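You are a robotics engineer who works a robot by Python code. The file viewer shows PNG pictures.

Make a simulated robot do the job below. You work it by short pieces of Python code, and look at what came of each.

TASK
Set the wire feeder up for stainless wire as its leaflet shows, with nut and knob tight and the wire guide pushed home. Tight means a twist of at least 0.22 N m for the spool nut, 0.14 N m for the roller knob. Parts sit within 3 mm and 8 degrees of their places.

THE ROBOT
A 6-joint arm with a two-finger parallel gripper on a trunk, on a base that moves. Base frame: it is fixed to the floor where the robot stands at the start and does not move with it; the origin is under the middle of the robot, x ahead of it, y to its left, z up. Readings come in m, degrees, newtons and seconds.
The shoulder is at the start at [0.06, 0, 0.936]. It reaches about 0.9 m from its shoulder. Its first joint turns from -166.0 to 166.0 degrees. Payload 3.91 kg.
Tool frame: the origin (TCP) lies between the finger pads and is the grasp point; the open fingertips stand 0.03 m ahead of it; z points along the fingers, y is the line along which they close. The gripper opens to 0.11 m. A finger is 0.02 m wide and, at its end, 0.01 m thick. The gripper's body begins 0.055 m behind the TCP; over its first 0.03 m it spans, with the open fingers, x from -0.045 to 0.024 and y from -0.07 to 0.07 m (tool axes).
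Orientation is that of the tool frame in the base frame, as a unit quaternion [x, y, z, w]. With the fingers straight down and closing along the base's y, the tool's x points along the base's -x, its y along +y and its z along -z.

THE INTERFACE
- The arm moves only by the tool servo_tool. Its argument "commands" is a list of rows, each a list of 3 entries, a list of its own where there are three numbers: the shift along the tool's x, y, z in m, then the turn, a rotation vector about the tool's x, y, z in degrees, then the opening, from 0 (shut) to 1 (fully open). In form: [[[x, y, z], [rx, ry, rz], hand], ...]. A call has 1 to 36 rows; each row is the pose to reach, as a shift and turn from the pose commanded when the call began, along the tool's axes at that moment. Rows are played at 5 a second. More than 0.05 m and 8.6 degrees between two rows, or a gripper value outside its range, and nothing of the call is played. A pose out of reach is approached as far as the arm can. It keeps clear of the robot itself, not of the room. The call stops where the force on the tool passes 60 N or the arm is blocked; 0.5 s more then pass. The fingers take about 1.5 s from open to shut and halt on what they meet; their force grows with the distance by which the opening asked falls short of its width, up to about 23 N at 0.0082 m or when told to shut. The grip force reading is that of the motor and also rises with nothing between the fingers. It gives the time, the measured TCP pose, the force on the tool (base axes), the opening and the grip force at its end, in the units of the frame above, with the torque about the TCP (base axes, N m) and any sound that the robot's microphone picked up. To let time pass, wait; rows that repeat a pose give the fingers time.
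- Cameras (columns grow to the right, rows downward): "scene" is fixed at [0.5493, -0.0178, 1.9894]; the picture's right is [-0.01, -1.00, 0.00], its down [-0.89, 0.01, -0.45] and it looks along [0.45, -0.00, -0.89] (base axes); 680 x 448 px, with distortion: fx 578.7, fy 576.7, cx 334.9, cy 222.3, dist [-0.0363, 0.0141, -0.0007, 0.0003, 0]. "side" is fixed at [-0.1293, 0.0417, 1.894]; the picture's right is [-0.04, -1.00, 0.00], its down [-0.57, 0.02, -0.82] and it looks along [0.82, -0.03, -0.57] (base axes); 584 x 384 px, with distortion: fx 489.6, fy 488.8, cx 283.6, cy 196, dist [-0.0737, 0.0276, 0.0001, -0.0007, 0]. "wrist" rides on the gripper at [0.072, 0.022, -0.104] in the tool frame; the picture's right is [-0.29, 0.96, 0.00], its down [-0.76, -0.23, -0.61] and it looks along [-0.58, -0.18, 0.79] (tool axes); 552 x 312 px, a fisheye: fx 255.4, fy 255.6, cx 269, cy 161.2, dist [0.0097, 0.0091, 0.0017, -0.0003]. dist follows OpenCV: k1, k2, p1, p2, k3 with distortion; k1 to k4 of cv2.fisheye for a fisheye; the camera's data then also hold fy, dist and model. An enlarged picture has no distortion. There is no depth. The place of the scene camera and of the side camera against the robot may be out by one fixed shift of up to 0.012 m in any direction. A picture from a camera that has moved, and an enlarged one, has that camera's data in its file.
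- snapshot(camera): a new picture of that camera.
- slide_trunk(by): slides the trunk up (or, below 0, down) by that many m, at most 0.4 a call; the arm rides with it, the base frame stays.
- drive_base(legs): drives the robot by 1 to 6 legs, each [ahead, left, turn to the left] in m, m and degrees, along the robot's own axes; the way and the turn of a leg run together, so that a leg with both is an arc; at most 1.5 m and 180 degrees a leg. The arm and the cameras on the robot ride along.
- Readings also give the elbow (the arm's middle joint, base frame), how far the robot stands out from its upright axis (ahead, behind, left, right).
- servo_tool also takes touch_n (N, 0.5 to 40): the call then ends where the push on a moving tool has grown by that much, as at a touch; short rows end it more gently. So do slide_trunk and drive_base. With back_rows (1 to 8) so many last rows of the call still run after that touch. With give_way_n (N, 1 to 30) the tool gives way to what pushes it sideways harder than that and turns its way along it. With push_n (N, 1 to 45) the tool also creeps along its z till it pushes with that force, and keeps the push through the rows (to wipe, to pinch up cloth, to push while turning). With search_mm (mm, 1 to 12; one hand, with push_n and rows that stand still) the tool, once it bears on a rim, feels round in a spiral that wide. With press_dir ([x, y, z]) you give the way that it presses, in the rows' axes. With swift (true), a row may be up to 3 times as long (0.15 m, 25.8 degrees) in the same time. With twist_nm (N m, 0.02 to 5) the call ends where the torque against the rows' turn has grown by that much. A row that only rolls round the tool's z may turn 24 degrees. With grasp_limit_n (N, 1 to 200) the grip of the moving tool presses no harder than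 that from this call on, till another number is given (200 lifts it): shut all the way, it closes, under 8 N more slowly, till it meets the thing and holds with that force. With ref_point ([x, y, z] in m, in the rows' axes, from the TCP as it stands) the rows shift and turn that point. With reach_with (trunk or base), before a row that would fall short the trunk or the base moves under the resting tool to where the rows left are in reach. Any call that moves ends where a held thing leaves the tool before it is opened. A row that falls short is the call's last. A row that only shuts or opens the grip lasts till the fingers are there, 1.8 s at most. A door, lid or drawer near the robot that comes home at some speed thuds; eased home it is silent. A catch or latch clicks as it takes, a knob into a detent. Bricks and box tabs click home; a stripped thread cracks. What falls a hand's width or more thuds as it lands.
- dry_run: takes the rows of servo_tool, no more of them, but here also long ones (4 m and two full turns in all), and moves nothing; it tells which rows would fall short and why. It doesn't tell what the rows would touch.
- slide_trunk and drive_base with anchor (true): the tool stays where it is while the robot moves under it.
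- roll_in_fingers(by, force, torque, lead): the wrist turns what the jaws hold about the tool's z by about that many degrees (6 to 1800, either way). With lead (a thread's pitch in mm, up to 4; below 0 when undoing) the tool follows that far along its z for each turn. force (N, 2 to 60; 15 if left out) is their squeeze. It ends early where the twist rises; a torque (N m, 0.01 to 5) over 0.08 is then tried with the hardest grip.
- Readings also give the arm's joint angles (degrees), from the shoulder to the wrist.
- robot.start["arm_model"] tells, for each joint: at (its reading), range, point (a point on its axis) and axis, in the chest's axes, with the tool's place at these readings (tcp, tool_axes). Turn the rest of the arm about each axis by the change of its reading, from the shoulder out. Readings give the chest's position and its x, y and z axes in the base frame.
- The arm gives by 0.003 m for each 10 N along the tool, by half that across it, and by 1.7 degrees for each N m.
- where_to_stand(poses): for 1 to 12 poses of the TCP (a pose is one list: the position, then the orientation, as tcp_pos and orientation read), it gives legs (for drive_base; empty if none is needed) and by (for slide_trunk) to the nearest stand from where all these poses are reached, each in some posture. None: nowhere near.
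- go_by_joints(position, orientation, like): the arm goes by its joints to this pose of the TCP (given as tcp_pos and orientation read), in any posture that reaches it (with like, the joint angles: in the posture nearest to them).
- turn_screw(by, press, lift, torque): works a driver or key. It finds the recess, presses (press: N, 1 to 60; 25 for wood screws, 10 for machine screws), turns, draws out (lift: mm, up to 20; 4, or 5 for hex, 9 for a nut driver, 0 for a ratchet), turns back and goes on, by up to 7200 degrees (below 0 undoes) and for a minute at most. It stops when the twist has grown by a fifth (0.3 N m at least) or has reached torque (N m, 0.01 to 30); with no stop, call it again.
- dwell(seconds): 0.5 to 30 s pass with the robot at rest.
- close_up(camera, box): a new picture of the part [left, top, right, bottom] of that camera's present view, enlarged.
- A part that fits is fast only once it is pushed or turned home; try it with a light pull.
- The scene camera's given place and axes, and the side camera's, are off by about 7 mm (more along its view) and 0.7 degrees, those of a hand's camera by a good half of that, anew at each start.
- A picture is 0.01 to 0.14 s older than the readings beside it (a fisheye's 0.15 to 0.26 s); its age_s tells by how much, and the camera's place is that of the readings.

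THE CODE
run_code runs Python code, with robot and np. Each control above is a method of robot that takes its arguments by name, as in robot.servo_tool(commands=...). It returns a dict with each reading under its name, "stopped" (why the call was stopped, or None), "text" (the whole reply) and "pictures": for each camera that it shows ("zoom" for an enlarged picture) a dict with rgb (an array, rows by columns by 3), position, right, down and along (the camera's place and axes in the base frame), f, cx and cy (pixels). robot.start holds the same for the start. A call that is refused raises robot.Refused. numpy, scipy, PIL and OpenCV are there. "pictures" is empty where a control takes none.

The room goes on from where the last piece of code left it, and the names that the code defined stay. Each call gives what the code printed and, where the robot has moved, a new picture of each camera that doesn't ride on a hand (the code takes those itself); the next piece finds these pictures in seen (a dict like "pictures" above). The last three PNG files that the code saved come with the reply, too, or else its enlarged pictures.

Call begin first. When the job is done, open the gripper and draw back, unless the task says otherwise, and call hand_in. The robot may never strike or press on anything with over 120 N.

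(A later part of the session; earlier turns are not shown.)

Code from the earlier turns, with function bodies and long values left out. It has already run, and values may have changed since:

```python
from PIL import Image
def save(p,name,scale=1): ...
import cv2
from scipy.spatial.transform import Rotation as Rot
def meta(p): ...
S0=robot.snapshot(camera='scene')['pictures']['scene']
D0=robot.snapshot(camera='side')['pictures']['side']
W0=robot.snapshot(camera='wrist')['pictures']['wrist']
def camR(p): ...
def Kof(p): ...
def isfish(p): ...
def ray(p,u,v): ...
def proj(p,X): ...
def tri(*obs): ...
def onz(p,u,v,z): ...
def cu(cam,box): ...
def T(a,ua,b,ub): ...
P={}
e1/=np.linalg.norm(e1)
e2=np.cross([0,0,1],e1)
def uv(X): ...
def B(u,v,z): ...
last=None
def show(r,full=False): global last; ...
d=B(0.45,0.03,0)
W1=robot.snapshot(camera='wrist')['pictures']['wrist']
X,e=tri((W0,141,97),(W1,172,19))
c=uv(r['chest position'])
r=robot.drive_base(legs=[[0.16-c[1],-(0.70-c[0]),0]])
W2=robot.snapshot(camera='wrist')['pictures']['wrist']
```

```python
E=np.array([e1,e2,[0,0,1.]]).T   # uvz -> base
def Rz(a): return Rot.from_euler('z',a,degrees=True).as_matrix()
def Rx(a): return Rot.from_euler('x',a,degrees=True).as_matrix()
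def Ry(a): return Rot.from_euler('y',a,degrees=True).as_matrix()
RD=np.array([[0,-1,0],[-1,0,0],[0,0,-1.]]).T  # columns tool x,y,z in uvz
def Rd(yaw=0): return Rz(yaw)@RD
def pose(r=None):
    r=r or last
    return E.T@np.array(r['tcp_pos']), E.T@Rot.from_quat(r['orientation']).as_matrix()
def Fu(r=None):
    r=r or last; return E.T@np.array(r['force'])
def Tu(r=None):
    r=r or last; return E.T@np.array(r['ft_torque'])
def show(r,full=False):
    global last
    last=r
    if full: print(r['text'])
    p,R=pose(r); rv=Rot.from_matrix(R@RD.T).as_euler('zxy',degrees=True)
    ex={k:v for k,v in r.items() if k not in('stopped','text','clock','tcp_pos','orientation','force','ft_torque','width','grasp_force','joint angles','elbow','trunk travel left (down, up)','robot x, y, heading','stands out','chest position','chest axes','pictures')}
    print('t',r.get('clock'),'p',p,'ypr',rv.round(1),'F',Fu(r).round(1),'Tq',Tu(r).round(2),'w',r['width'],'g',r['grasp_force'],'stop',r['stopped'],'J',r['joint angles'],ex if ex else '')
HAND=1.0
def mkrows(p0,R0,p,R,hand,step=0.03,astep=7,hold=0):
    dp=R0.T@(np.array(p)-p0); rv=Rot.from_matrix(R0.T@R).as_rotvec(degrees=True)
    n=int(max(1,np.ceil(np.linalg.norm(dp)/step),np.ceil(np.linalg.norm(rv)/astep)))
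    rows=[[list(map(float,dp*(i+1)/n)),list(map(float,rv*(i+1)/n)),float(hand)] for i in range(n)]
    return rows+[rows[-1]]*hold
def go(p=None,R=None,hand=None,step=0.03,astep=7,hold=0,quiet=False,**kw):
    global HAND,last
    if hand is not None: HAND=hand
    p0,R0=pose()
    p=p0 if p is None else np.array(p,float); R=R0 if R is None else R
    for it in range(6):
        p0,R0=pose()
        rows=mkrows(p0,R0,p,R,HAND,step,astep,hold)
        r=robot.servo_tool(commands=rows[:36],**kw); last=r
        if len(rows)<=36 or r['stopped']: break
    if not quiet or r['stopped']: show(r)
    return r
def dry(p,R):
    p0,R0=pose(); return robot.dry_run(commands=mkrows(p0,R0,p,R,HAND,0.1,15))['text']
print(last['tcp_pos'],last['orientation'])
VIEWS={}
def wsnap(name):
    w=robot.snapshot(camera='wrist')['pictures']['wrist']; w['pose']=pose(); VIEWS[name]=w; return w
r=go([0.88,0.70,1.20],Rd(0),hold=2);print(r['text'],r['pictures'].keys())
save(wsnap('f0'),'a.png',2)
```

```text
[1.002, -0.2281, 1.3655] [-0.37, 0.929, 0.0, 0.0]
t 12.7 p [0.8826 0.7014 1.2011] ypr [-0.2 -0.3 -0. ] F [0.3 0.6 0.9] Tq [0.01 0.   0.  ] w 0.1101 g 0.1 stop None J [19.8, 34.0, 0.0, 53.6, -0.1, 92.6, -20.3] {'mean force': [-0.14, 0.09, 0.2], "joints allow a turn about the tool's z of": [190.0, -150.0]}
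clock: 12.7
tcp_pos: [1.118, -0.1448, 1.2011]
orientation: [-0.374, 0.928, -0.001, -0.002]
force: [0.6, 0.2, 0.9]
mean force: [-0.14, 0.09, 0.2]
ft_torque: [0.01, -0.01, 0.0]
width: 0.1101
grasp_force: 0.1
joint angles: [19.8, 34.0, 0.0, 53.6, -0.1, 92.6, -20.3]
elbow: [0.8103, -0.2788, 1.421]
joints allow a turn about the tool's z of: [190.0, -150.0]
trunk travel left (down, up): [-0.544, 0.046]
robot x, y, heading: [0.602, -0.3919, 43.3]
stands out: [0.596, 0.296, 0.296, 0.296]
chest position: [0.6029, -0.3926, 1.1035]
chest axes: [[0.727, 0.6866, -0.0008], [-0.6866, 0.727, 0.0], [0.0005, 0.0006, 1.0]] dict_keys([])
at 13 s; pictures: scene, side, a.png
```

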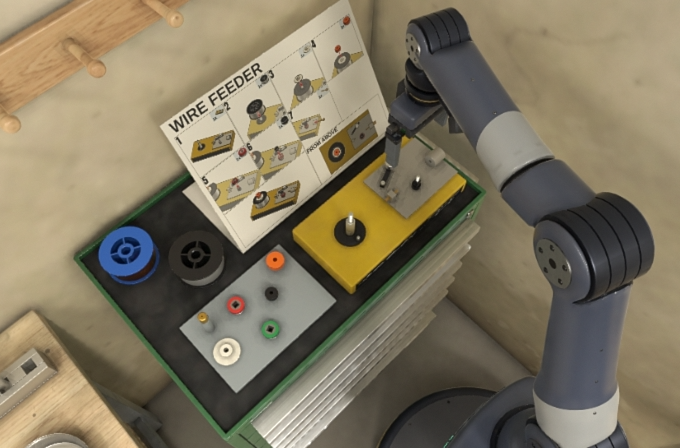

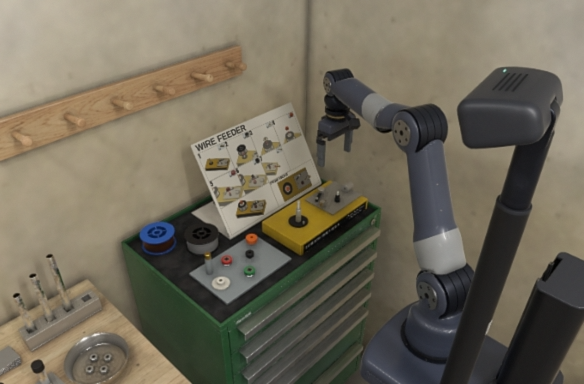

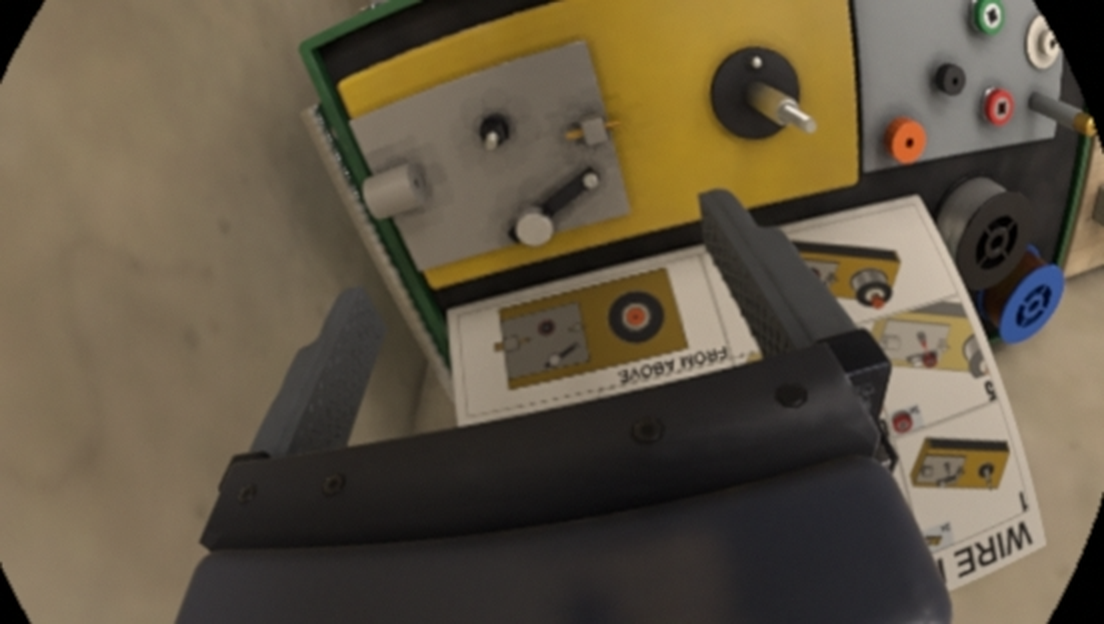

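```python
FE={'spindle':uv(P['spindle top']),'pin':uv(P['pin top']),'shaft':uv(P['shaft top']),'nut':uv(P['nut']),'knob':uv(P['knob']),'red':uv(P['red']),'green':uv(P['green']),'washer':uv(P['washer']),'guide':uv(P['guide']),'spool':uv(P['spool']),
 'hole':uv(P['hole']),'c1':uv(P['plate c1']),'c2':uv(P['plate c2']),'c3':uv(P['plate c3'])}
mask=np.zeros((312,552),np.uint8)
cv2.fillPoly(mask,[np.array([(80,312),(100,265),(112,225),(150,168),(176,138),(197,162),(180,220),(376,175),(350,130),(346,92),(366,90),(398,118),(450,175),(452,235),(480,312)])],1)
def projU(p,X): return proj(p,(E@np.atleast_2d(X).T).T)
def wzoom(X,h=26):
    w=robot.snapshot(camera='wrist')['pictures']['wrist'] if X is None else CURW
    c=projU(w,X)
    box=[max(0,c[0]-h*1.5),max(0,c[1]-h),min(552,c[0]+h*1.5),min(312,c[1]+h)]
    z=cu('wrist',box); z['pose']=pose(); return z
ZO={}
def view(name,feats=None,h=30):
    global CURW
    w=wsnap(name); CURW=w; got=[]
    for n,X in FE.items():
        if feats and n not in feats: continue
        c=projU(w,X)
        if 25<c[0]<527 and 12<c[1]<290 and not mask[int(c[1]),int(c[0])] and np.linalg.norm(E@X-w['position'])<0.36:
            ZO[(name,n)]=wzoom(X,h); got.append(n)
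    print(name,got)
def goto(p,R=None,hand=None,**kw):
    R=pose()[1] if R is None else R
    r=go(p,R,hand,quiet=True,**kw)
    if r['stopped']: return r
    for i in range(2):
        p0,R0=pose()
        if np.linalg.norm(p0-p)<0.0004 and Rot.from_matrix(R0.T@R).magnitude()<np.radians(0.25): break
        r=go(p,R,quiet=True,hold=1)
    show(r); return r
for name,p,yaw in [('f1',[0.90,0.73,1.12],0),('f2',[0.78,0.74,1.13],0),('f3',[0.82,0.70,1.13],70),('f4',[0.84,0.70,1.13],-70)]:
    goto(p,Rd(yaw)); robot.dwell(seconds=0.5); view(name)
print(meta(ZO[('f1','shaft')]))
ims=[VIEWS[n]['rgb'] for n in['f1','f2','f3','f4']]
Image.fromarray(np.vstack([np.hstack(ims[:2]),np.hstack(ims[2:])])).save('a.png')
save(ZO[('f1','shaft')],'b.png',1.5)
```

```text
t 15.2 p [0.9002 0.7311 1.1175] ypr [ 0.2 -0.5  0.1] F [ 0.6 -0.4 -1. ] Tq [-0.02 -0.05 -0.01] w 0.1101 g 0.2 stop None J [20.4, 41.6, 0.0, 55.5, -0.1, 83.2, -21.3] {"joints allow a turn about the tool's z of": [190.0, -150.0]}
f1 ['spindle', 'shaft', 'hole', 'c2', 'c3']
t 18.2 p [0.7809 0.7415 1.1305] ypr [0.2 0.1 0.5] F [-0.4  0.1  0.1] Tq [0.04 0.01 0.  ] w 0.1101 g 0.1 stop None J [8.0, 37.5, 0.0, 60.0, 0.6, 82.5, -8.9] {"joints allow a turn about the tool's z of": [180.0, -160.0]}
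f2 ['spindle', 'shaft', 'nut', 'knob', 'hole', 'c2', 'c3']
t 22.4 p [0.8202 0.7002 1.1307] ypr [70.1 -0.1 -0. ] F [-0.1 -0.1 -0.6] Tq [0.03 0.   0.01] w 0.1101 g 0.0 stop None J [13.0, 32.4, 0.0, 68.2, 0.0, 79.4, -83.8] {"joints allow a turn about the tool's z of": [250.0, -80.0]}
f3 ['spindle', 'pin', 'c1', 'c2']
t 28.7 p [0.8411 0.7009 1.1299] ypr [-69.9  -0.2  -0.3] F [-0.6 -0.4 -0.3] Tq [-0.01  0.03  0.01] w 0.1101 g 0.1 stop None J [15.2, 33.4, 0.0, 66.8, -0.3, 79.9, 53.9] {"joints allow a turn about the tool's z of": [110.0, -220.0]}
f4 ['shaft', 'hole', 'c1', 'c2', 'c3']
{'position': array([ 1.083 , -0.1697,  1.2229]), 'right': array([-0.4607,  0.8875, -0.0019]), 'down': array([0.7088, 0.3692, 0.6012]), 'along': array([ 0.5342,  0.2756, -0.7991]), 'f': 1347.9, 'cx': 528.4, 'cy': 948.6, 'age_s': 0.244, 'pose': (array([0.9002, 0.7311, 1.1175]), array([[ 0.0028, -1.    , -0.0011],
       [-1.    , -0.0028, -0.0082],
       [ 0.0082,  0.0012, -1.    ]]))}
at 29 s; pictures: scene, side, a.png, b.png
```

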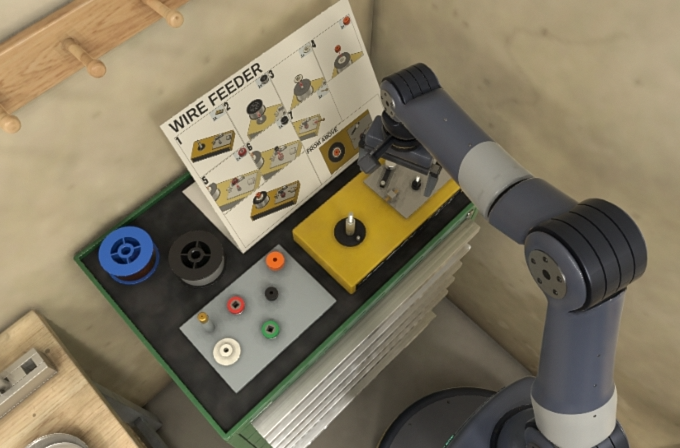

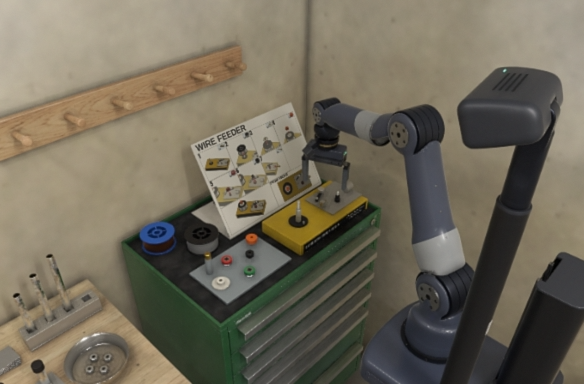

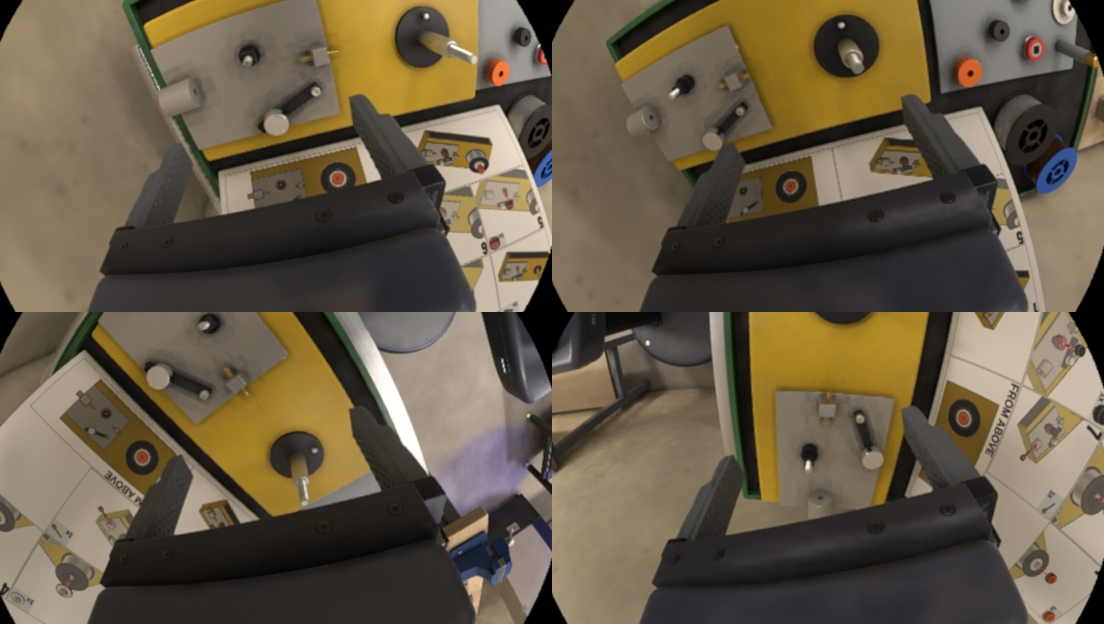

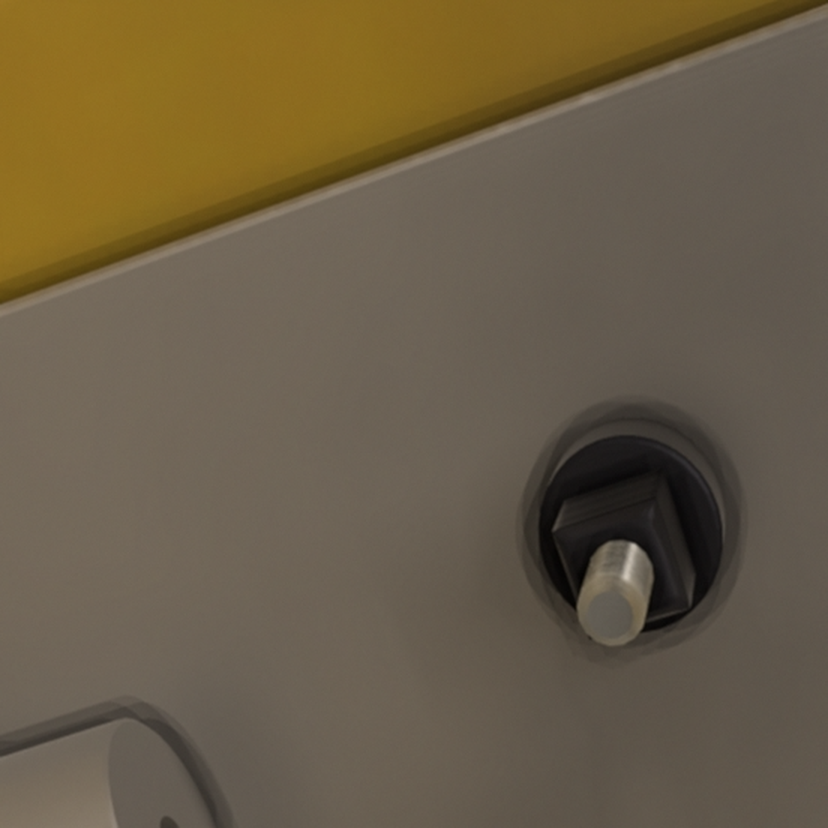

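```python
V=VIEWS
ro={'shaft':[('f1',245,62),('f2',120,95),('f3',204,14),('f4',257,155)],'spindle':[('f1',473,60),('f2',304,68),('f3',305,190)],'hex':[('f1',316,92),('f2',190,107),('f3',204,83),('f4',308,104)],
'pin':[('f1',425,16),('f2',290,25),('f3',315,139)],'c2':[('f1',339,113),('f2',220,131),('f3',199,112),('f4',342,86)],'c1':[('f2',177,25),('f3',287,43),('f4',224,79)],'nut':[('f1',499,73),('f2',417,73),('f0',453,71)]}
for n,o in ro.items():
    X,e=tri(*[(V[a],x,y) for a,x,y in o]);print(n,uv(X),e, uv(X)-FE.get(n,0))
show(robot.dwell(seconds=0.5))
r=go([0.70,0.72,1.13],Rd(0))
show(robot.dwell(seconds=0.5));show(robot.dwell(seconds=0.5))
```

```text
shaft [0.8994 0.6965 1.0493] [0.0058 0.0026 0.0037 0.0043] [-0.0172  0.0094  0.0189]
spindle [0.7493 0.7175 1.0829] [0.0033 0.0001 0.0033] [-0.0033  0.0105  0.0159]
hex [0.8564 0.7403 1.0259] [0.0057 0.0028 0.0035 0.0049] [0.8564 0.7403 1.0259]
pin [0.7477 0.6982 1.0193] [0.0043 0.0003 0.0042] [-0.0041  0.014   0.0157]
c2 [0.839  0.7698 1.0209] [0.0057 0.0049 0.0039 0.0048] [-0.0127  0.0018  0.0301]
c1 [0.8364 0.6649 1.0236] [0.0033 0.002  0.0041] [-0.0121  0.0144  0.0291]
nut [0.6187 0.7823 0.983 ] [0.0007 0.0009 0.0015] [0.003  0.0136 0.0054]
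t 29.7 p [0.8411 0.7009 1.1298] ypr [-69.9  -0.2  -0.3] F [-0.4 -0.6  0.3] Tq [ 0.01 -0.01  0.01] w 0.1101 g 0.0 stop None J [15.2, 33.4, 0.0, 66.8, -0.3, 79.9, 53.9] {'mean force': [-0.55, -0.22, -0.17]}
t 32.3 p [0.6998 0.721  1.1318] ypr [-0.1 -0.2  0.2] F [-0.1 -0.4  0.1] Tq [ 0.01 -0.02  0.01] w 0.1101 g 0.1 stop None J [-1.0, 33.2, 0.0, 66.7, 0.2, 80.1, 0.2] {"joints allow a turn about the tool's z of": [170.0, -170.0]}
t 32.8 p [0.7    0.7209 1.1317] ypr [-0.1 -0.1  0.1] F [-0.3 -0.  -0.2] Tq [-0.02  0.02  0.  ] w 0.1101 g 0.1 stop None J [-0.9, 33.2, 0.0, 66.7, 0.3, 80.1, 0.3] {'mean force': [0.16, 0.22, -0.07]}
t 33.3 p [0.7    0.7209 1.1317] ypr [-0.1 -0.1  0.1] F [-0.8  0.5 -0.5] Tq [ 0.01  0.01 -0.02] w 0.1101 g 0.0 stop None J [-0.9, 33.2, 0.0, 66.7, 0.3, 80.1, 0.3] {'mean force': [-0.31, 0.08, -0.37]}
at 33 s; pictures: scene, side
```

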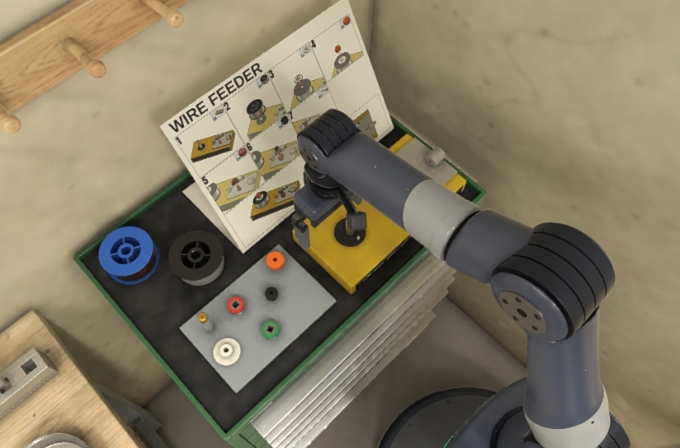

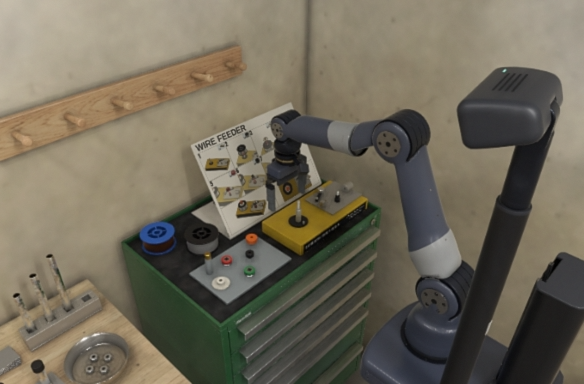

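```python
from scipy.optimize import least_squares
HE=np.zeros(6)
def corr(p,he=None):
    he=HE if he is None else he
    R=camR(p); q={k:v for k,v in p.items()}
    q['position']=np.array(p['position'])+R@he[:3]; R2=R@Rot.from_rotvec(he[3:]).as_matrix()
    q['right'],q['down'],q['along']=R2[:,0],R2[:,1],R2[:,2]; return q
def camdir(p,u,v):
    o,d=ray(p,u,v); return camR(p).T@d
def bundle(obs,prior=(0.005,0.01),sig=0.002):
    names=sorted({o[0] for o in obs})
    pre=[(names.index(n),np.array(p['position']),camR(p),camdir(p,x,y)) for n,p,x,y in obs]
    X0=np.array([tri(*[(p,x,y) for m,p,x,y in obs if m==n])[0] for n in names])
    def res(a):
        he=a[:6];X=a[6:].reshape(-1,3);dR=Rot.from_rotvec(he[3:]).as_matrix();out=[]
        for i,o,R,d in pre:
            v=(R@dR).T@(X[i]-o-R@he[:3]);v/=np.linalg.norm(v);out+=list((v-d)/sig)
        return np.r_[out,he[:3]/prior[0],he[3:]/prior[1]]
    s=least_squares(res,np.r_[np.zeros(6),X0.ravel()],loss='soft_l1',x_scale=0.001)
    e=np.linalg.norm(s.fun[:-6].reshape(-1,3),axis=1)*sig
    cov=np.linalg.pinv(s.jac.T@s.jac)
    return s.x[:6],{n:E.T@s.x[6+3*i:9+3*i] for i,n in enumerate(names)},e,np.sqrt(np.diag(cov))[:6]
obs=[(n,V[a],x,y) for n,o in ro.items() for a,x,y in o]
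he,XX,e,sd=bundle(obs);print(he,sd,e*255);print(XX)
```

```text
[ 0.0006 -0.009  -0.002  -0.0034  0.0113  0.0008] [0.0014 0.0043 0.0053 0.0056 0.0057 0.0035] [0.9219 1.1697 1.1105 0.9413 1.01   0.2791 0.9109 1.8901 2.4299 0.7864 0.5061 0.3764 0.4315 0.4719 0.279  3.9215 2.4485 0.5995 0.811  0.1193 0.7858 0.1955
 0.225  0.6219]
{'c1': array([0.8376, 0.6607, 0.9974]), 'c2': array([0.8363, 0.7732, 1.0006]), 'hex': array([0.8553, 0.7414, 1.0077]), 'nut': array([0.6134, 0.7742, 0.9829]), 'pin': array([0.7421, 0.6926, 1.0081]), 'shaft': array([0.9022, 0.6947, 1.0309]), 'spindle': array([0.7444, 0.7121, 1.0747])}
at 33 s; pictures: none, as the robot has not moved
```

```python
HE=he.copy()
for n in ['nut','knob','red','green','washer','guide','spool']: FE[n]=FE[n]+np.array([-0.002,0.006,0.004])
FE.update(XX); FE['hole']=np.array([0.958,0.71,1.012]); FE['c3']=np.array([0.987,0.66,0.998])
def projU(p,X,c=True): return proj(corr(p) if c else p,(E@np.atleast_2d(X).T).T)
ZO={}
plan=[('t1',[0.56,0.78,1.10],Rd(0)),('t2',[0.48,0.77,1.10],Rd(0)),('t3',[0.52,0.74,1.11],Rd(80)),('t4',[0.52,0.74,1.11],Rd(-60)),
      ('t5',[0.56,0.72,1.11],Rx(-25)@Rd(0)),('t6',[0.56,0.72,1.12],Ry(25)@Rd(0)),('t7',[0.60,0.72,1.14],Ry(-25)@Rd(0))]
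for name,p,R in plan:
    r=go(p,R,hold=1)
    if r['stopped']: break
    last=robot.dwell(seconds=0.5); view(name)
ims=[VIEWS[n[0]]['rgb'] for n in plan]+[np.zeros((312,552,3),np.uint8)]
Image.fromarray(np.vstack([np.hstack(ims[i:i+2]) for i in (0,2,4,6)])).save('a.png')
```

```text
t 35.5 p [0.5579 0.7781 1.1002] ypr [ 0.2  0.5 -0.1] F [ 1.   1.3 -0.4] Tq [0.03 0.   0.03] w 0.1101 g 0.1 stop None J [-15.2, 46.6, 0.0, 50.2, 0.0, 82.8, 14.1] {"joints allow a turn about the tool's z of": [150.0, -180.0]}
t1 ['pin', 'nut', 'knob', 'red', 'guide', 'spool']
t 37.2 p [0.4815 0.7718 1.0983] ypr [ 0.2 -0.4  0. ] F [-0.5 -0.2  0.5] Tq [ 0.04  0.02 -0.02] w 0.1101 g 0.0 stop None J [-22.5, 50.4, 0.0, 43.7, 0.2, 86.2, 21.5] {"joints allow a turn about the tool's z of": [150.0, -190.0]}
t2 ['nut', 'knob', 'red', 'guide', 'spool']
t 40.5 p [0.5207 0.7389 1.1096] ypr [79.9 -0.3  0.3] F [-0.1 -0.3 -0.2] Tq [0.01 0.02 0.01] w 0.1101 g 0.0 stop None J [-19.9, 42.0, 0.0, 56.3, 0.4, 81.7, -60.9] {"joints allow a turn about the tool's z of": [230.0, -110.0]}
t3 ['nut', 'knob', 'red', 'green', 'washer', 'guide', 'spool']
t 45.4 p [0.5207 0.7388 1.1125] ypr [-60.2   0.1  -0.2] F [-0.1  0.2  0.3] Tq [ 0.04 -0.01 -0.03] w 0.1101 g 0.0 stop None J [-20.1, 41.9, 0.0, 56.1, -0.2, 81.9, 79.6] {"joints allow a turn about the tool's z of": [90.0, -250.0]}
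t4 ['nut', 'knob', 'red', 'green', 'guide', 'spool']
t 48.2 p [0.56   0.7202 1.1073] ypr [  0.2 -24.7   0.2] F [ 0.8 -0.5 -0.4] Tq [0.01 0.   0.02] w 0.1101 g 0.0 stop None J [-14.4, 52.3, 0.0, 41.9, 6.1, 109.6, 14.2] {"joints allow a turn about the tool's z of": [150.0, -180.0]}
t5 ['spindle', 'pin', 'nut', 'knob', 'red', 'green', 'washer']
t 51.0 p [0.5571 0.72   1.1211] ypr [ 0.   0.1 25. ] F [-1.1 -0.5  0.4] Tq [-0.01 -0.01 -0.03] w 0.1101 g 0.1 stop None J [-7.2, 35.0, 0.0, 69.3, 26.0, 74.3, -0.3] {"joints allow a turn about the tool's z of": [170.0, -170.0]}
t6 ['spindle', 'pin', 'knob', 'red', 'green', 'washer', 'guide']
t 53.6 p [0.6014 0.7201 1.139 ] ypr [ -0.3  -0.2 -25. ] F [-0.5 -1.5  0.2] Tq [ 0.   -0.03  0.02] w 0.1101 g 0.1 stop None J [-21.2, 39.2, 0.0, 59.1, -23.2, 91.0, 22.2] {"joints allow a turn about the tool's z of": [150.0, -190.0]}
t7 ['spindle', 'pin', 'nut', 'knob', 'red', 'green', 'washer', 'guide']
at 54 s; pictures: scene, side, a.png
```

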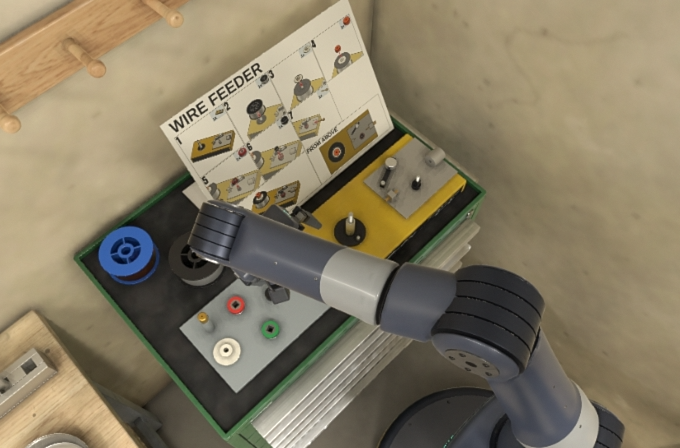

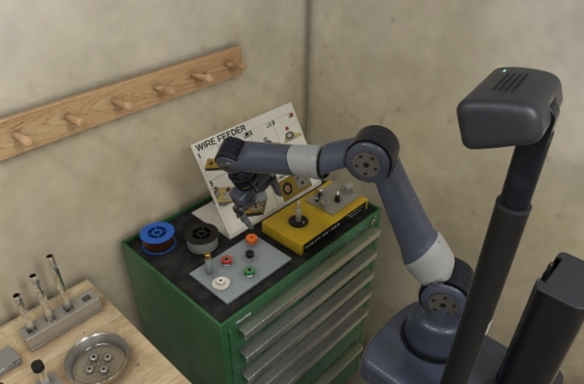

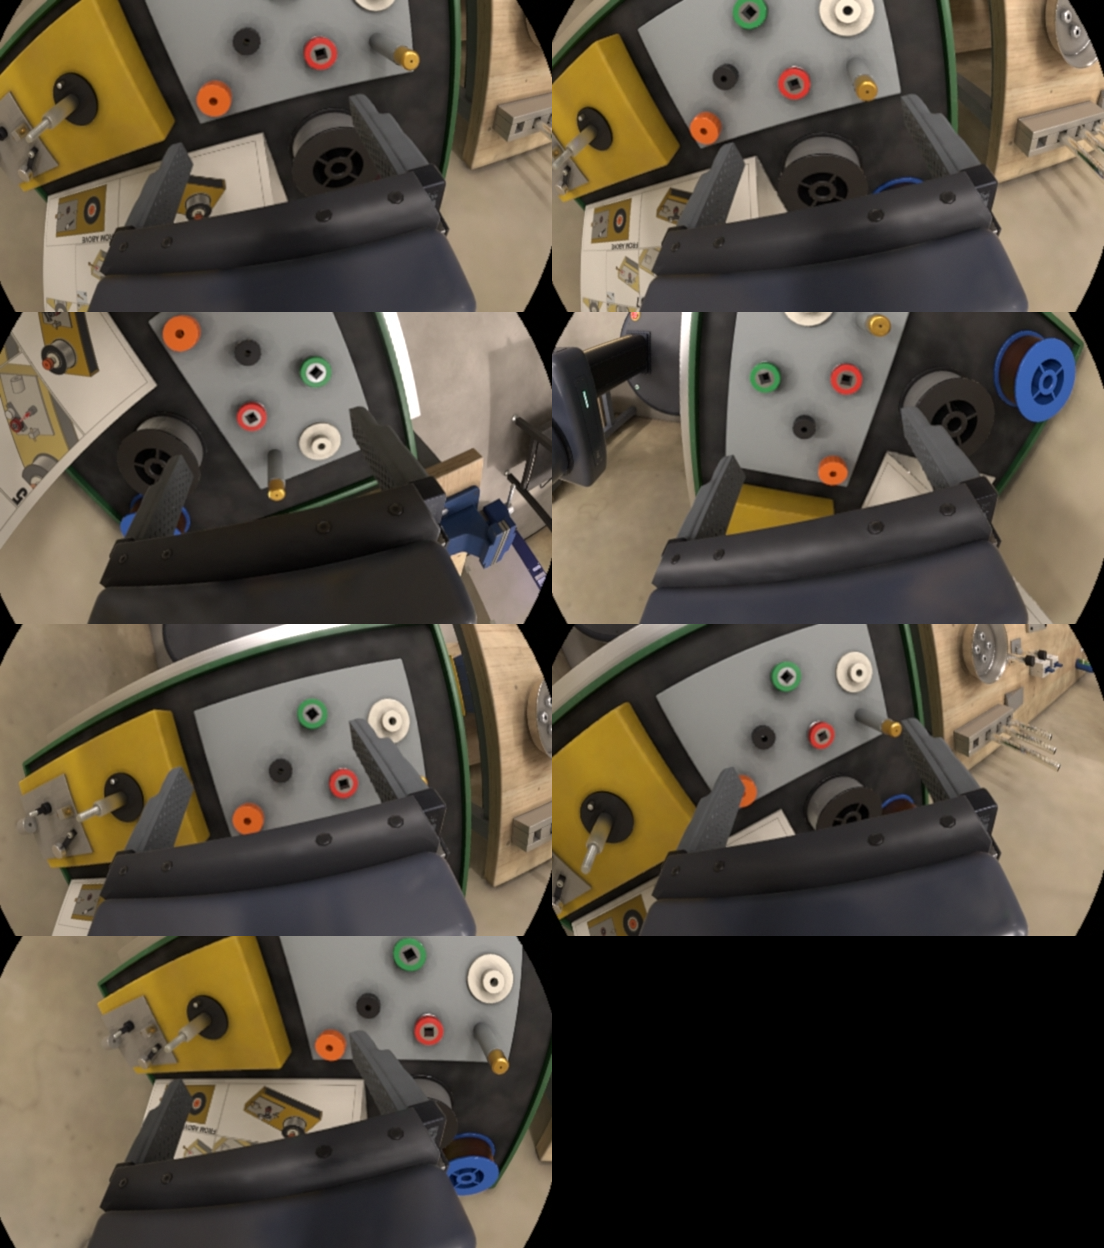

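```python
def ortho(p,c,half=0.02,n=200,ax=(np.array([1.,0,0]),np.array([0,-1.,0])),cor=True):
    s=(np.arange(n)-(n-1)/2)*2*half/n
    a,b=np.meshgrid(s,s)
    X=np.array(c)[None]+a.reshape(-1,1)*ax[0]+b.reshape(-1,1)*ax[1]
    q=projU(p,X,cor).astype(np.float32).reshape(n,n,2)
    return cv2.remap(p['rgb'],q[...,0],q[...,1],cv2.INTER_CUBIC)
def sheet(tiles,cols,name,labels=None):
    h,w=tiles[0].shape[:2];rows=-(-len(tiles)//cols);im=np.zeros((rows*h,cols*w,3),np.uint8)
    for i,t in enumerate(tiles):
        t=t.copy()
        if labels: cv2.putText(t,str(labels[i]),(3,13),0,0.45,(0,255,255),1)
        im[i//cols*h:(i//cols+1)*h,i%cols*w:(i%cols+1)*w]=t
    Image.fromarray(im).save(name)
keys=sorted(ZO,key=lambda k:(k[1],k[0]))
tiles=[ortho(ZO[k],FE[k[1]],0.02,180) for k in keys]
sheet(tiles,8,'a.png',[k[0]+' '+k[1] for k in keys])
```

```text
at 54 s; pictures: a.png
```

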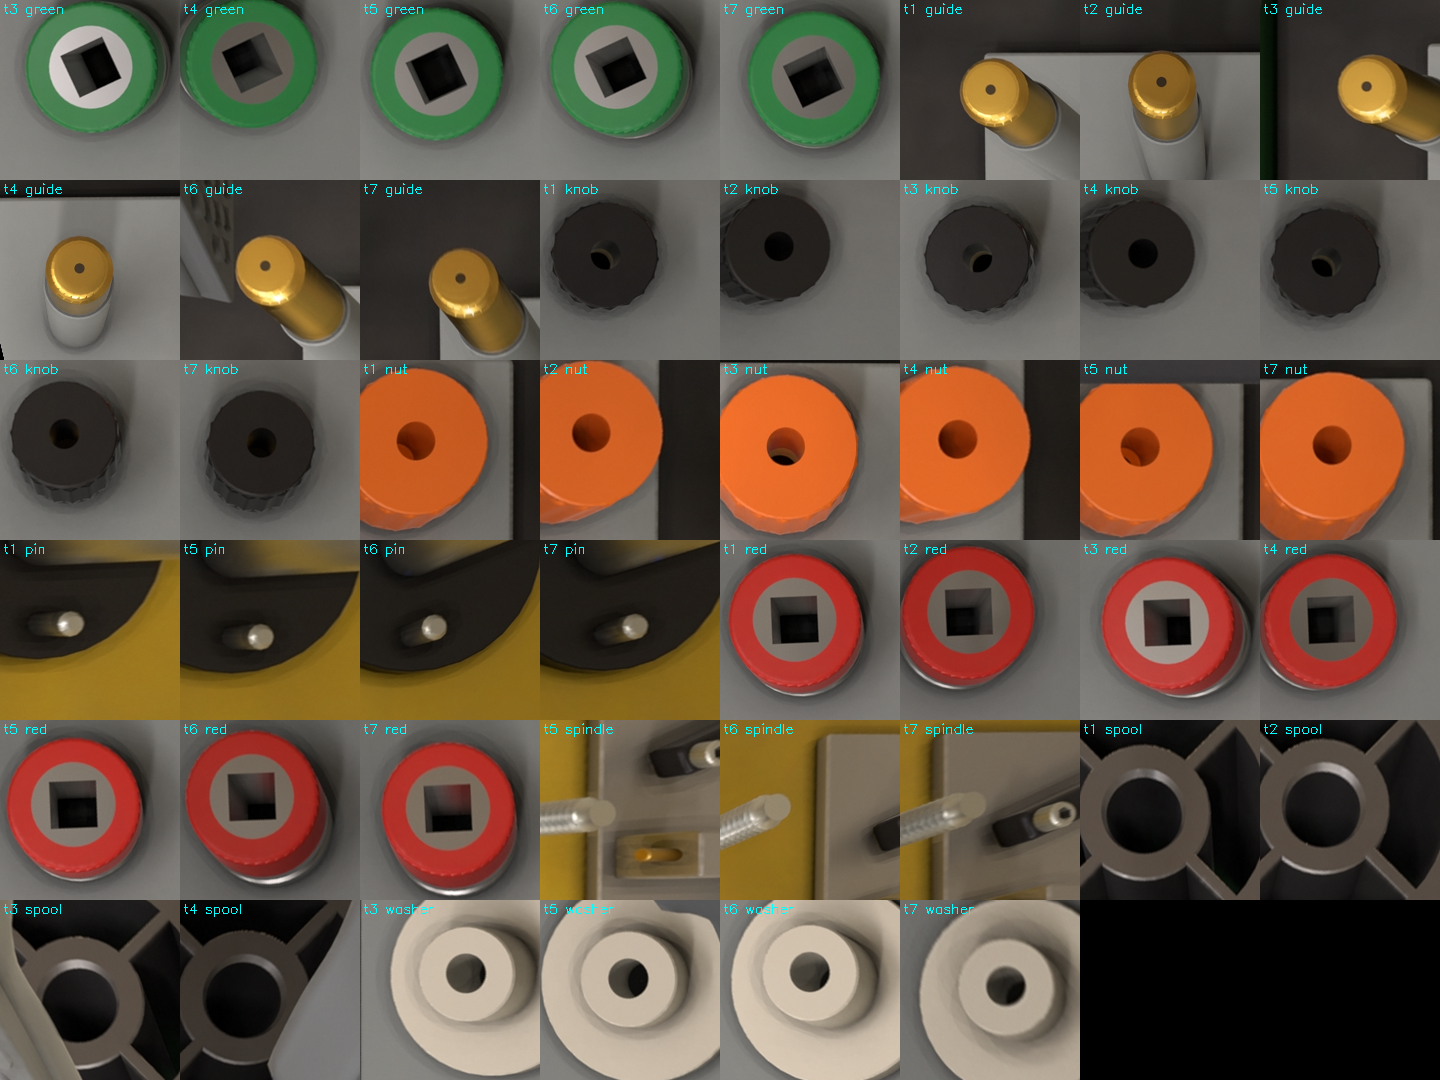

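```python
from scipy.ndimage import map_coordinates,gaussian_filter
from scipy.optimize import minimize
def fitcirc(p,c,r,search=0.008,half=None,n=300,rtol=0.08,ax=(np.array([1.,0,0]),np.array([0,-1.,0])),cor=True):
    half=half or (r+search)*1.2
    im=ortho(p,c,half,n,ax,cor).astype(float); s=2*half/n
    g=np.sqrt(im+5); g=gaussian_filter(g,(1.2,1.2,0))
    gx=np.gradient(g,axis=1);gy=np.gradient(g,axis=0)
    th=np.linspace(0,2*np.pi,72,endpoint=False);C,S=np.cos(th),np.sin(th)
    def score(x,y,rr,order=1):
        X=np.asarray(x)[...,None]+rr*C;Y=np.asarray(y)[...,None]+rr*S;t=0
        for k in range(3):
            t=t+(map_coordinates(gx[...,k],[Y,X],order=order)*C+map_coordinates(gy[...,k],[Y,X],order=order)*S)**2
        return (t**0.25).mean(-1)
    m=(n-1)/2; k=np.arange(-search/s,search/s,1.5); x,y=np.meshgrid(m+k,m+k); best=None
    for f in (1-rtol,1-rtol/2,1,1+rtol/2,1+rtol):
        sc=score(x,y,r*f/s);i=sc.argmax()
        if best is None or sc.flat[i]>best[0]: best=(sc.flat[i],x.flat[i],y.flat[i],r*f/s)
    o=minimize(lambda a:-score(*a),best[1:],method='Nelder-Mead',options=dict(initial_simplex=np.array(best[1:])+np.r_[np.zeros((1,3)),np.eye(3)])).x
    X=np.array(c)+(o[0]-m)*s*ax[0]+(o[1]-m)*s*ax[1]
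    vis=im.astype(np.uint8).copy();cv2.circle(vis,(int(o[0]*16),int(o[1]*16)),int(o[2]*16),(0,255,255),1,cv2.LINE_AA,4)
    return X,o[2]*s,vis
RAD={'green':0.0093,'red':0.0093,'guide':0.0011,'knob':0.0032,'nut':0.0042,'washer':0.0044,'spool':0.0145}
OBS=[];tiles=[];lab=[]
for k in keys:
    if k[1] not in RAD: continue
    X,r_,vis=fitcirc(ZO[k],FE[k[1]],RAD[k[1]],search=0.005 if k[1]=='guide' else 0.009)
    OBS.append((k[1],ZO[k],*projU(ZO[k],X)));tiles.append(cv2.resize(vis,(170,170),interpolation=cv2.INTER_AREA));lab.append('%s %s %.1f'%(k[0],k[1],r_*1000))
sheet(tiles,8,'a.png',lab)
he,XX,e,sd=bundle(OBS,sig=0.001);print(he,sd);print((e*1000).round(1));print(XX)
```

```text
[ 0.0011 -0.0019 -0.0058  0.0131  0.0045  0.0048] [0.0006 0.0006 0.0004 0.0024 0.0024 0.0014]
[ 0.7  4.9  2.2  1.2  0.4  5.1  6.2  3.9 10.5  0.7  1.2  3.5  5.1  1.   5.9  0.6  1.6  1.8  3.1  4.4  0.7  5.2  0.2  1.8  4.6  4.5  2.5  7.   0.8  0.2  0.6
  3.8  3.   3.5  4.7  2.4  0.6  0.4  0.2]
{'green': array([0.5152, 0.6853, 0.9776]), 'guide': array([0.4404, 0.766 , 1.0348]), 'knob': array([0.561 , 0.734 , 0.9809]), 'nut': array([0.6096, 0.7777, 0.9822]), 'red': array([0.5002, 0.7635, 0.9775]), 'spool': array([0.5072, 0.8803, 1.0001]), 'washer': array([0.4333, 0.7117, 0.9747])}
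at 54 s; pictures: a.png
```

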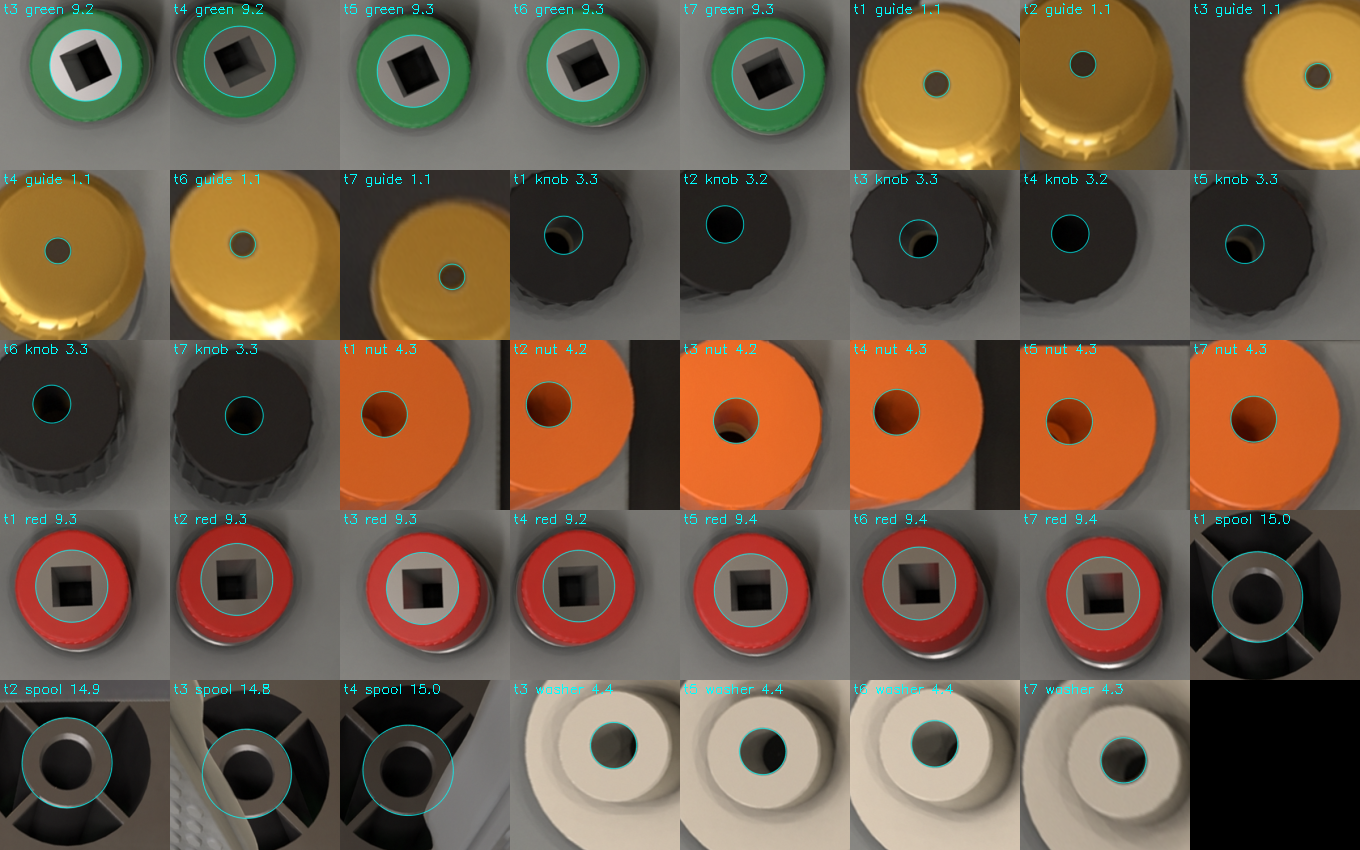

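```python
HE=he.copy();FE.update(XX)
kk=[k for k in keys if k[1] in RAD]
def hit(p,x,y,z,c=True): return E.T@onz(corr(p) if c else p,x,y,z)
for v in ['t1','t2','t3','t4','t5','t6','t7']:
    print(v,[(o[0],((hit(o[1],o[2],o[3],FE[o[0]][2])-FE[o[0]])[:2]*1000).round(1).tolist()) for k,o in zip(kk,OBS) if k[0]==v])
    w=VIEWS[v];p,R=w['pose']; print('   cam in tool',R.T@(E.T@w['position']-p), (R.T@E.T@camR(w))[:,2])
```

```text
t1 [('guide', [-1.1, -0.2]), ('knob', [-0.8, -0.3]), ('nut', [-0.8, -0.1]), ('red', [-1.1, -0.3]), ('spool', [-1.0, 0.4])]
   cam in tool [ 0.0741  0.0239 -0.104 ] [-0.583  -0.1723  0.794 ]
t2 [('guide', [0.2, 1.2]), ('knob', [0.4, 1.3]), ('nut', [0.4, 1.3]), ('red', [0.3, 1.1]), ('spool', [0.1, 1.1])]
   cam in tool [ 0.0726  0.0248 -0.1037] [-0.5816 -0.1744  0.7945]
t3 [('green', [0.2, 0.1]), ('guide', [1.2, -0.1]), ('knob', [0.2, -0.1]), ('nut', [0.1, -0.1]), ('red', [0.7, -0.3]), ('spool', [1.0, -0.8]), ('washer', [0.7, -0.4])]
   cam in tool [ 0.0711  0.0238 -0.1033] [-0.5819 -0.1792  0.7932]
t4 [('green', [0.2, -1.2]), ('guide', [0.3, -2.0]), ('knob', [0.3, -1.5]), ('nut', [0.3, -1.5]), ('red', [0.4, -1.7]), ('spool', [0.4, -1.4])]
   cam in tool [ 0.0754  0.0215 -0.1025] [-0.5833 -0.1736  0.7935]
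t5 [('green', [-0.5, 0.2]), ('knob', [-0.1, 0.1]), ('nut', [0.1, 0.0]), ('red', [-0.1, 0.2]), ('washer', [-0.2, 0.1])]
   cam in tool [ 0.0718  0.0259 -0.1044] [-0.5809 -0.1775  0.7944]
t6 [('green', [0.1, 0.3]), ('guide', [0.2, -0.1]), ('knob', [0.1, 0.4]), ('red', [0.0, 0.1]), ('washer', [-0.1, 0.1])]
   cam in tool [ 0.0743  0.0214 -0.1035] [-0.5828 -0.1767  0.7931]
t7 [('green', [-0.0, -0.1]), ('guide', [-0.1, 0.3]), ('knob', [0.5, -0.1]), ('nut', [0.5, 0.3]), ('red', [0.2, 0.1]), ('washer', [0.0, 0.1])]
   cam in tool [ 0.0738  0.0244 -0.1055] [-0.5818 -0.1735  0.7946]
at 54 s; pictures: none, as the robot has not moved
```

```python
names=list(VIEWS)
rel=[];
for v in names:
    w=VIEWS[v];p,R=w['pose']; rel.append((R.T@(E.T@w['position']-p),R.T@E.T@camR(w)))
    print(v,rel[-1][0])
CT=np.mean([a for a,b in rel],0);CR=Rot.from_matrix([b for a,b in rel]).mean().as_matrix();print(CT,CR)
def fromtool(pic,wt=1.0,wr=None,ps=None):
    wr=wt if wr is None else wr
    p,R=ps or pic['pose'];q=dict(pic)
    pos=E@(p+R@CT);Rc=E@R@CR
    q['position']=wt*pos+(1-wt)*np.array(pic['position'])
    Rm=Rot.from_matrix([Rc,camR(pic)]).mean([wr+1e-9,1-wr+1e-9]).as_matrix()
    q['right'],q['down'],q['along']=Rm.T;return q
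for wt,wr in [(0,0),(1,1),(.5,.5),(1,0),(0,1)]:
    he,XX,e,sd=bundle([(n,fromtool(p,wt,wr),x,y) for n,p,x,y in OBS],sig=0.002);print(wt,wr,he,np.sqrt((e**2).mean())*1000)
```

```text
f0 [ 0.0721  0.0221 -0.1017]
f1 [ 0.0729  0.0245 -0.1048]
f2 [ 0.073   0.024  -0.1036]
f3 [ 0.0709  0.024  -0.1026]
f4 [ 0.0744  0.0216 -0.1033]
t1 [ 0.0741  0.0239 -0.104 ]
t2 [ 0.0726  0.0248 -0.1037]
t3 [ 0.0711  0.0238 -0.1033]
t4 [ 0.0754  0.0215 -0.1025]
t5 [ 0.0718  0.0259 -0.1044]
t6 [ 0.0743  0.0214 -0.1035]
t7 [ 0.0738  0.0244 -0.1055]
[ 0.073   0.0235 -0.1036] [[-0.2903 -0.7597 -0.5818]
 [ 0.9569 -0.2309 -0.1759]
 [-0.0007 -0.6078  0.7941]]
0 0 [ 0.0012 -0.0024 -0.0059  0.0116  0.0043  0.0051] 3.538887111574635
1 1 [ 0.0013  0.0001 -0.0088  0.007   0.0001  0.0023] 2.325173438442092
0.5 0.5 [ 0.0013 -0.0011 -0.0074  0.0095  0.002   0.0035] 2.6418908600050157
1 0 [ 0.0016  0.0008 -0.008   0.0103 -0.0016  0.0042] 3.2630454010352388
0 1 [ 0.0007 -0.0029 -0.0066  0.0087  0.0063  0.0037] 4.204840356544746
at 54 s; pictures: none, as the robot has not moved
```

```python
corr0=corr
def corr(p,he=None):
    if 'pose' in p: return corr0(fromtool(p),he)
    if 'cal' in p: return corr0(p,CAL[p['cal']])
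    return p
he,XX,e,sd=bundle([(n,fromtool(p),x,y) for n,p,x,y in OBS],sig=0.002);HE=he.copy();FE.update(XX);print(XX)
FE['idler']=np.array([0.895,0.768,1.02])
plan=[('g0',[0.66,0.72,1.16],Rd(0)),('g1',[0.75,0.735,1.135],Rd(0)),('g2',[0.80,0.72,1.135],Rd(80)),('g3',[0.90,0.715,1.10],Rd(80)),('g4',[0.89,0.735,1.10],Rd(0)),('g5',[0.90,0.70,1.11],Rd(-70)),('g6',[0.76,0.71,1.14],Rd(-70))]
for name,p,R in plan:
    if name=='g6': go([0.88,0.70,1.14])
    r=go(p,R,hold=1)
    if r['stopped']: break
    last=robot.dwell(seconds=0.5); view(name,['spindle','pin','shaft','hex','idler','hole','c1','c2','c3','nut','knob'])
keys=sorted([k for k in ZO if k[0][0]=='g'],key=lambda k:(k[1],k[0]))
tiles=[ortho(ZO[k],FE[k[1]],0.02,180) for k in keys]
sheet(tiles,8,'a.png',[k[0]+' '+k[1] for k in keys])
```

```text
{'green': array([0.5175, 0.6864, 0.9843]), 'guide': array([0.4429, 0.7663, 1.0401]), 'knob': array([0.5627, 0.7346, 0.9882]), 'nut': array([0.6106, 0.7776, 0.9899]), 'red': array([0.5027, 0.7637, 0.9842]), 'spool': array([0.5095, 0.8792, 1.0069]), 'washer': array([0.4384, 0.7118, 0.9839])}
t 55.4 p [0.6601 0.7229 1.1604] ypr [ 0.4 -0.   0.3] F [-0.2 -0.4  0.6] Tq [ 0.01  0.01 -0.03] w 0.1101 g 0.0 stop None J [-5.4, 32.8, 0.0, 62.4, 0.2, 84.8, 4.3] {"joints allow a turn about the tool's z of": [160.0, -170.0]}
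g0 ['spindle', 'pin', 'shaft', 'nut', 'knob', 'c1', 'c2', 'hex']
t 57.3 p [0.7528 0.7308 1.1317] ypr [-0.1 -0.1  0.1] F [ 0.1 -0.4 -0.1] Tq [ 0.01 -0.02  0.01] w 0.1101 g 0.1 stop None J [5.0, 35.3, 0.0, 63.4, 0.2, 81.4, -5.7] {"joints allow a turn about the tool's z of": [170.0, -160.0]}
g1 ['spindle', 'pin', 'shaft', 'nut', 'knob', 'hole', 'c1', 'c2', 'c3', 'hex', 'idler']
t 60.5 p [0.7971 0.7223 1.1379] ypr [80.4 -0.1  0.1] F [-0.4 -0.2 -0.3] Tq [-0.03  0.03  0.01] w 0.1101 g 0.0 stop None J [10.0, 34.8, 0.0, 63.1, -0.1, 82.2, -91.1] {"joints allow a turn about the tool's z of": [260.0, -80.0]}
g2 ['spindle', 'pin', 'c1', 'c2', 'hex', 'idler']
t 62.1 p [0.9001 0.7147 1.0991] ypr [80.2 -0.2 -0.1] F [0.2 0.2 0.6] Tq [-0.02 -0.04  0.05] w 0.1101 g 0.0 stop None J [21.0, 39.9, 0.0, 61.7, 0.0, 78.5, -101.9] {"joints allow a turn about the tool's z of": [270.0, -70.0]}
g3 ['shaft', 'hole', 'c1', 'c2', 'hex', 'idler']
t 65.4 p [0.8913 0.7346 1.102 ] ypr [-0.1  0.5  0.3] F [ 0.6 -0.1  0.5] Tq [-0.01  0.01  0.  ] w 0.1101 g 0.1 stop None J [19.5, 41.8, 0.0, 58.2, 0.4, 79.5, -20.2] {"joints allow a turn about the tool's z of": [190.0, -150.0]}
g4 ['spindle', 'shaft', 'nut', 'hole', 'c2', 'c3', 'hex', 'idler']
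t 68.3 p [0.9003 0.7006 1.1081] ypr [-70.   -0.3  -0. ] F [ 0.3 -0.8 -0.1] Tq [-0.    0.01 -0.01] w 0.1101 g 0.2 stop None J [21.6, 37.2, 0.0, 64.2, 0.0, 78.7, 47.6] {"joints allow a turn about the tool's z of": [120.0, -220.0]}
g5 ['shaft', 'hole', 'c1', 'c2', 'c3', 'hex', 'idler']
t 69.5 p [0.8785 0.7011 1.1392] ypr [-69.8  -0.2   0. ] F [ 0.2  0.5 -1.1] Tq [ 0.04  0.01 -0.01] w 0.1101 g 0.0 stop None J [19.4, 34.9, 0.0, 62.8, -0.1, 82.4, 49.6] {"joints allow a turn about the tool's z of": [120.0, -220.0]}
t 71.0 p [0.7622 0.7092 1.1375] ypr [-70.4  -0.2  -0.1] F [ 0.6  0.9 -0.3] Tq [ 0.03 -0.03  0.  ] w 0.1101 g 0.0 stop None J [6.1, 31.9, 0.0, 67.5, -0.2, 80.7, 63.5] {"joints allow a turn about the tool's z of": [100.0, -230.0]}
g6 ['spindle', 'pin', 'shaft', 'c1', 'c2', 'hex']
at 71 s; pictures: scene, side, a.png
```

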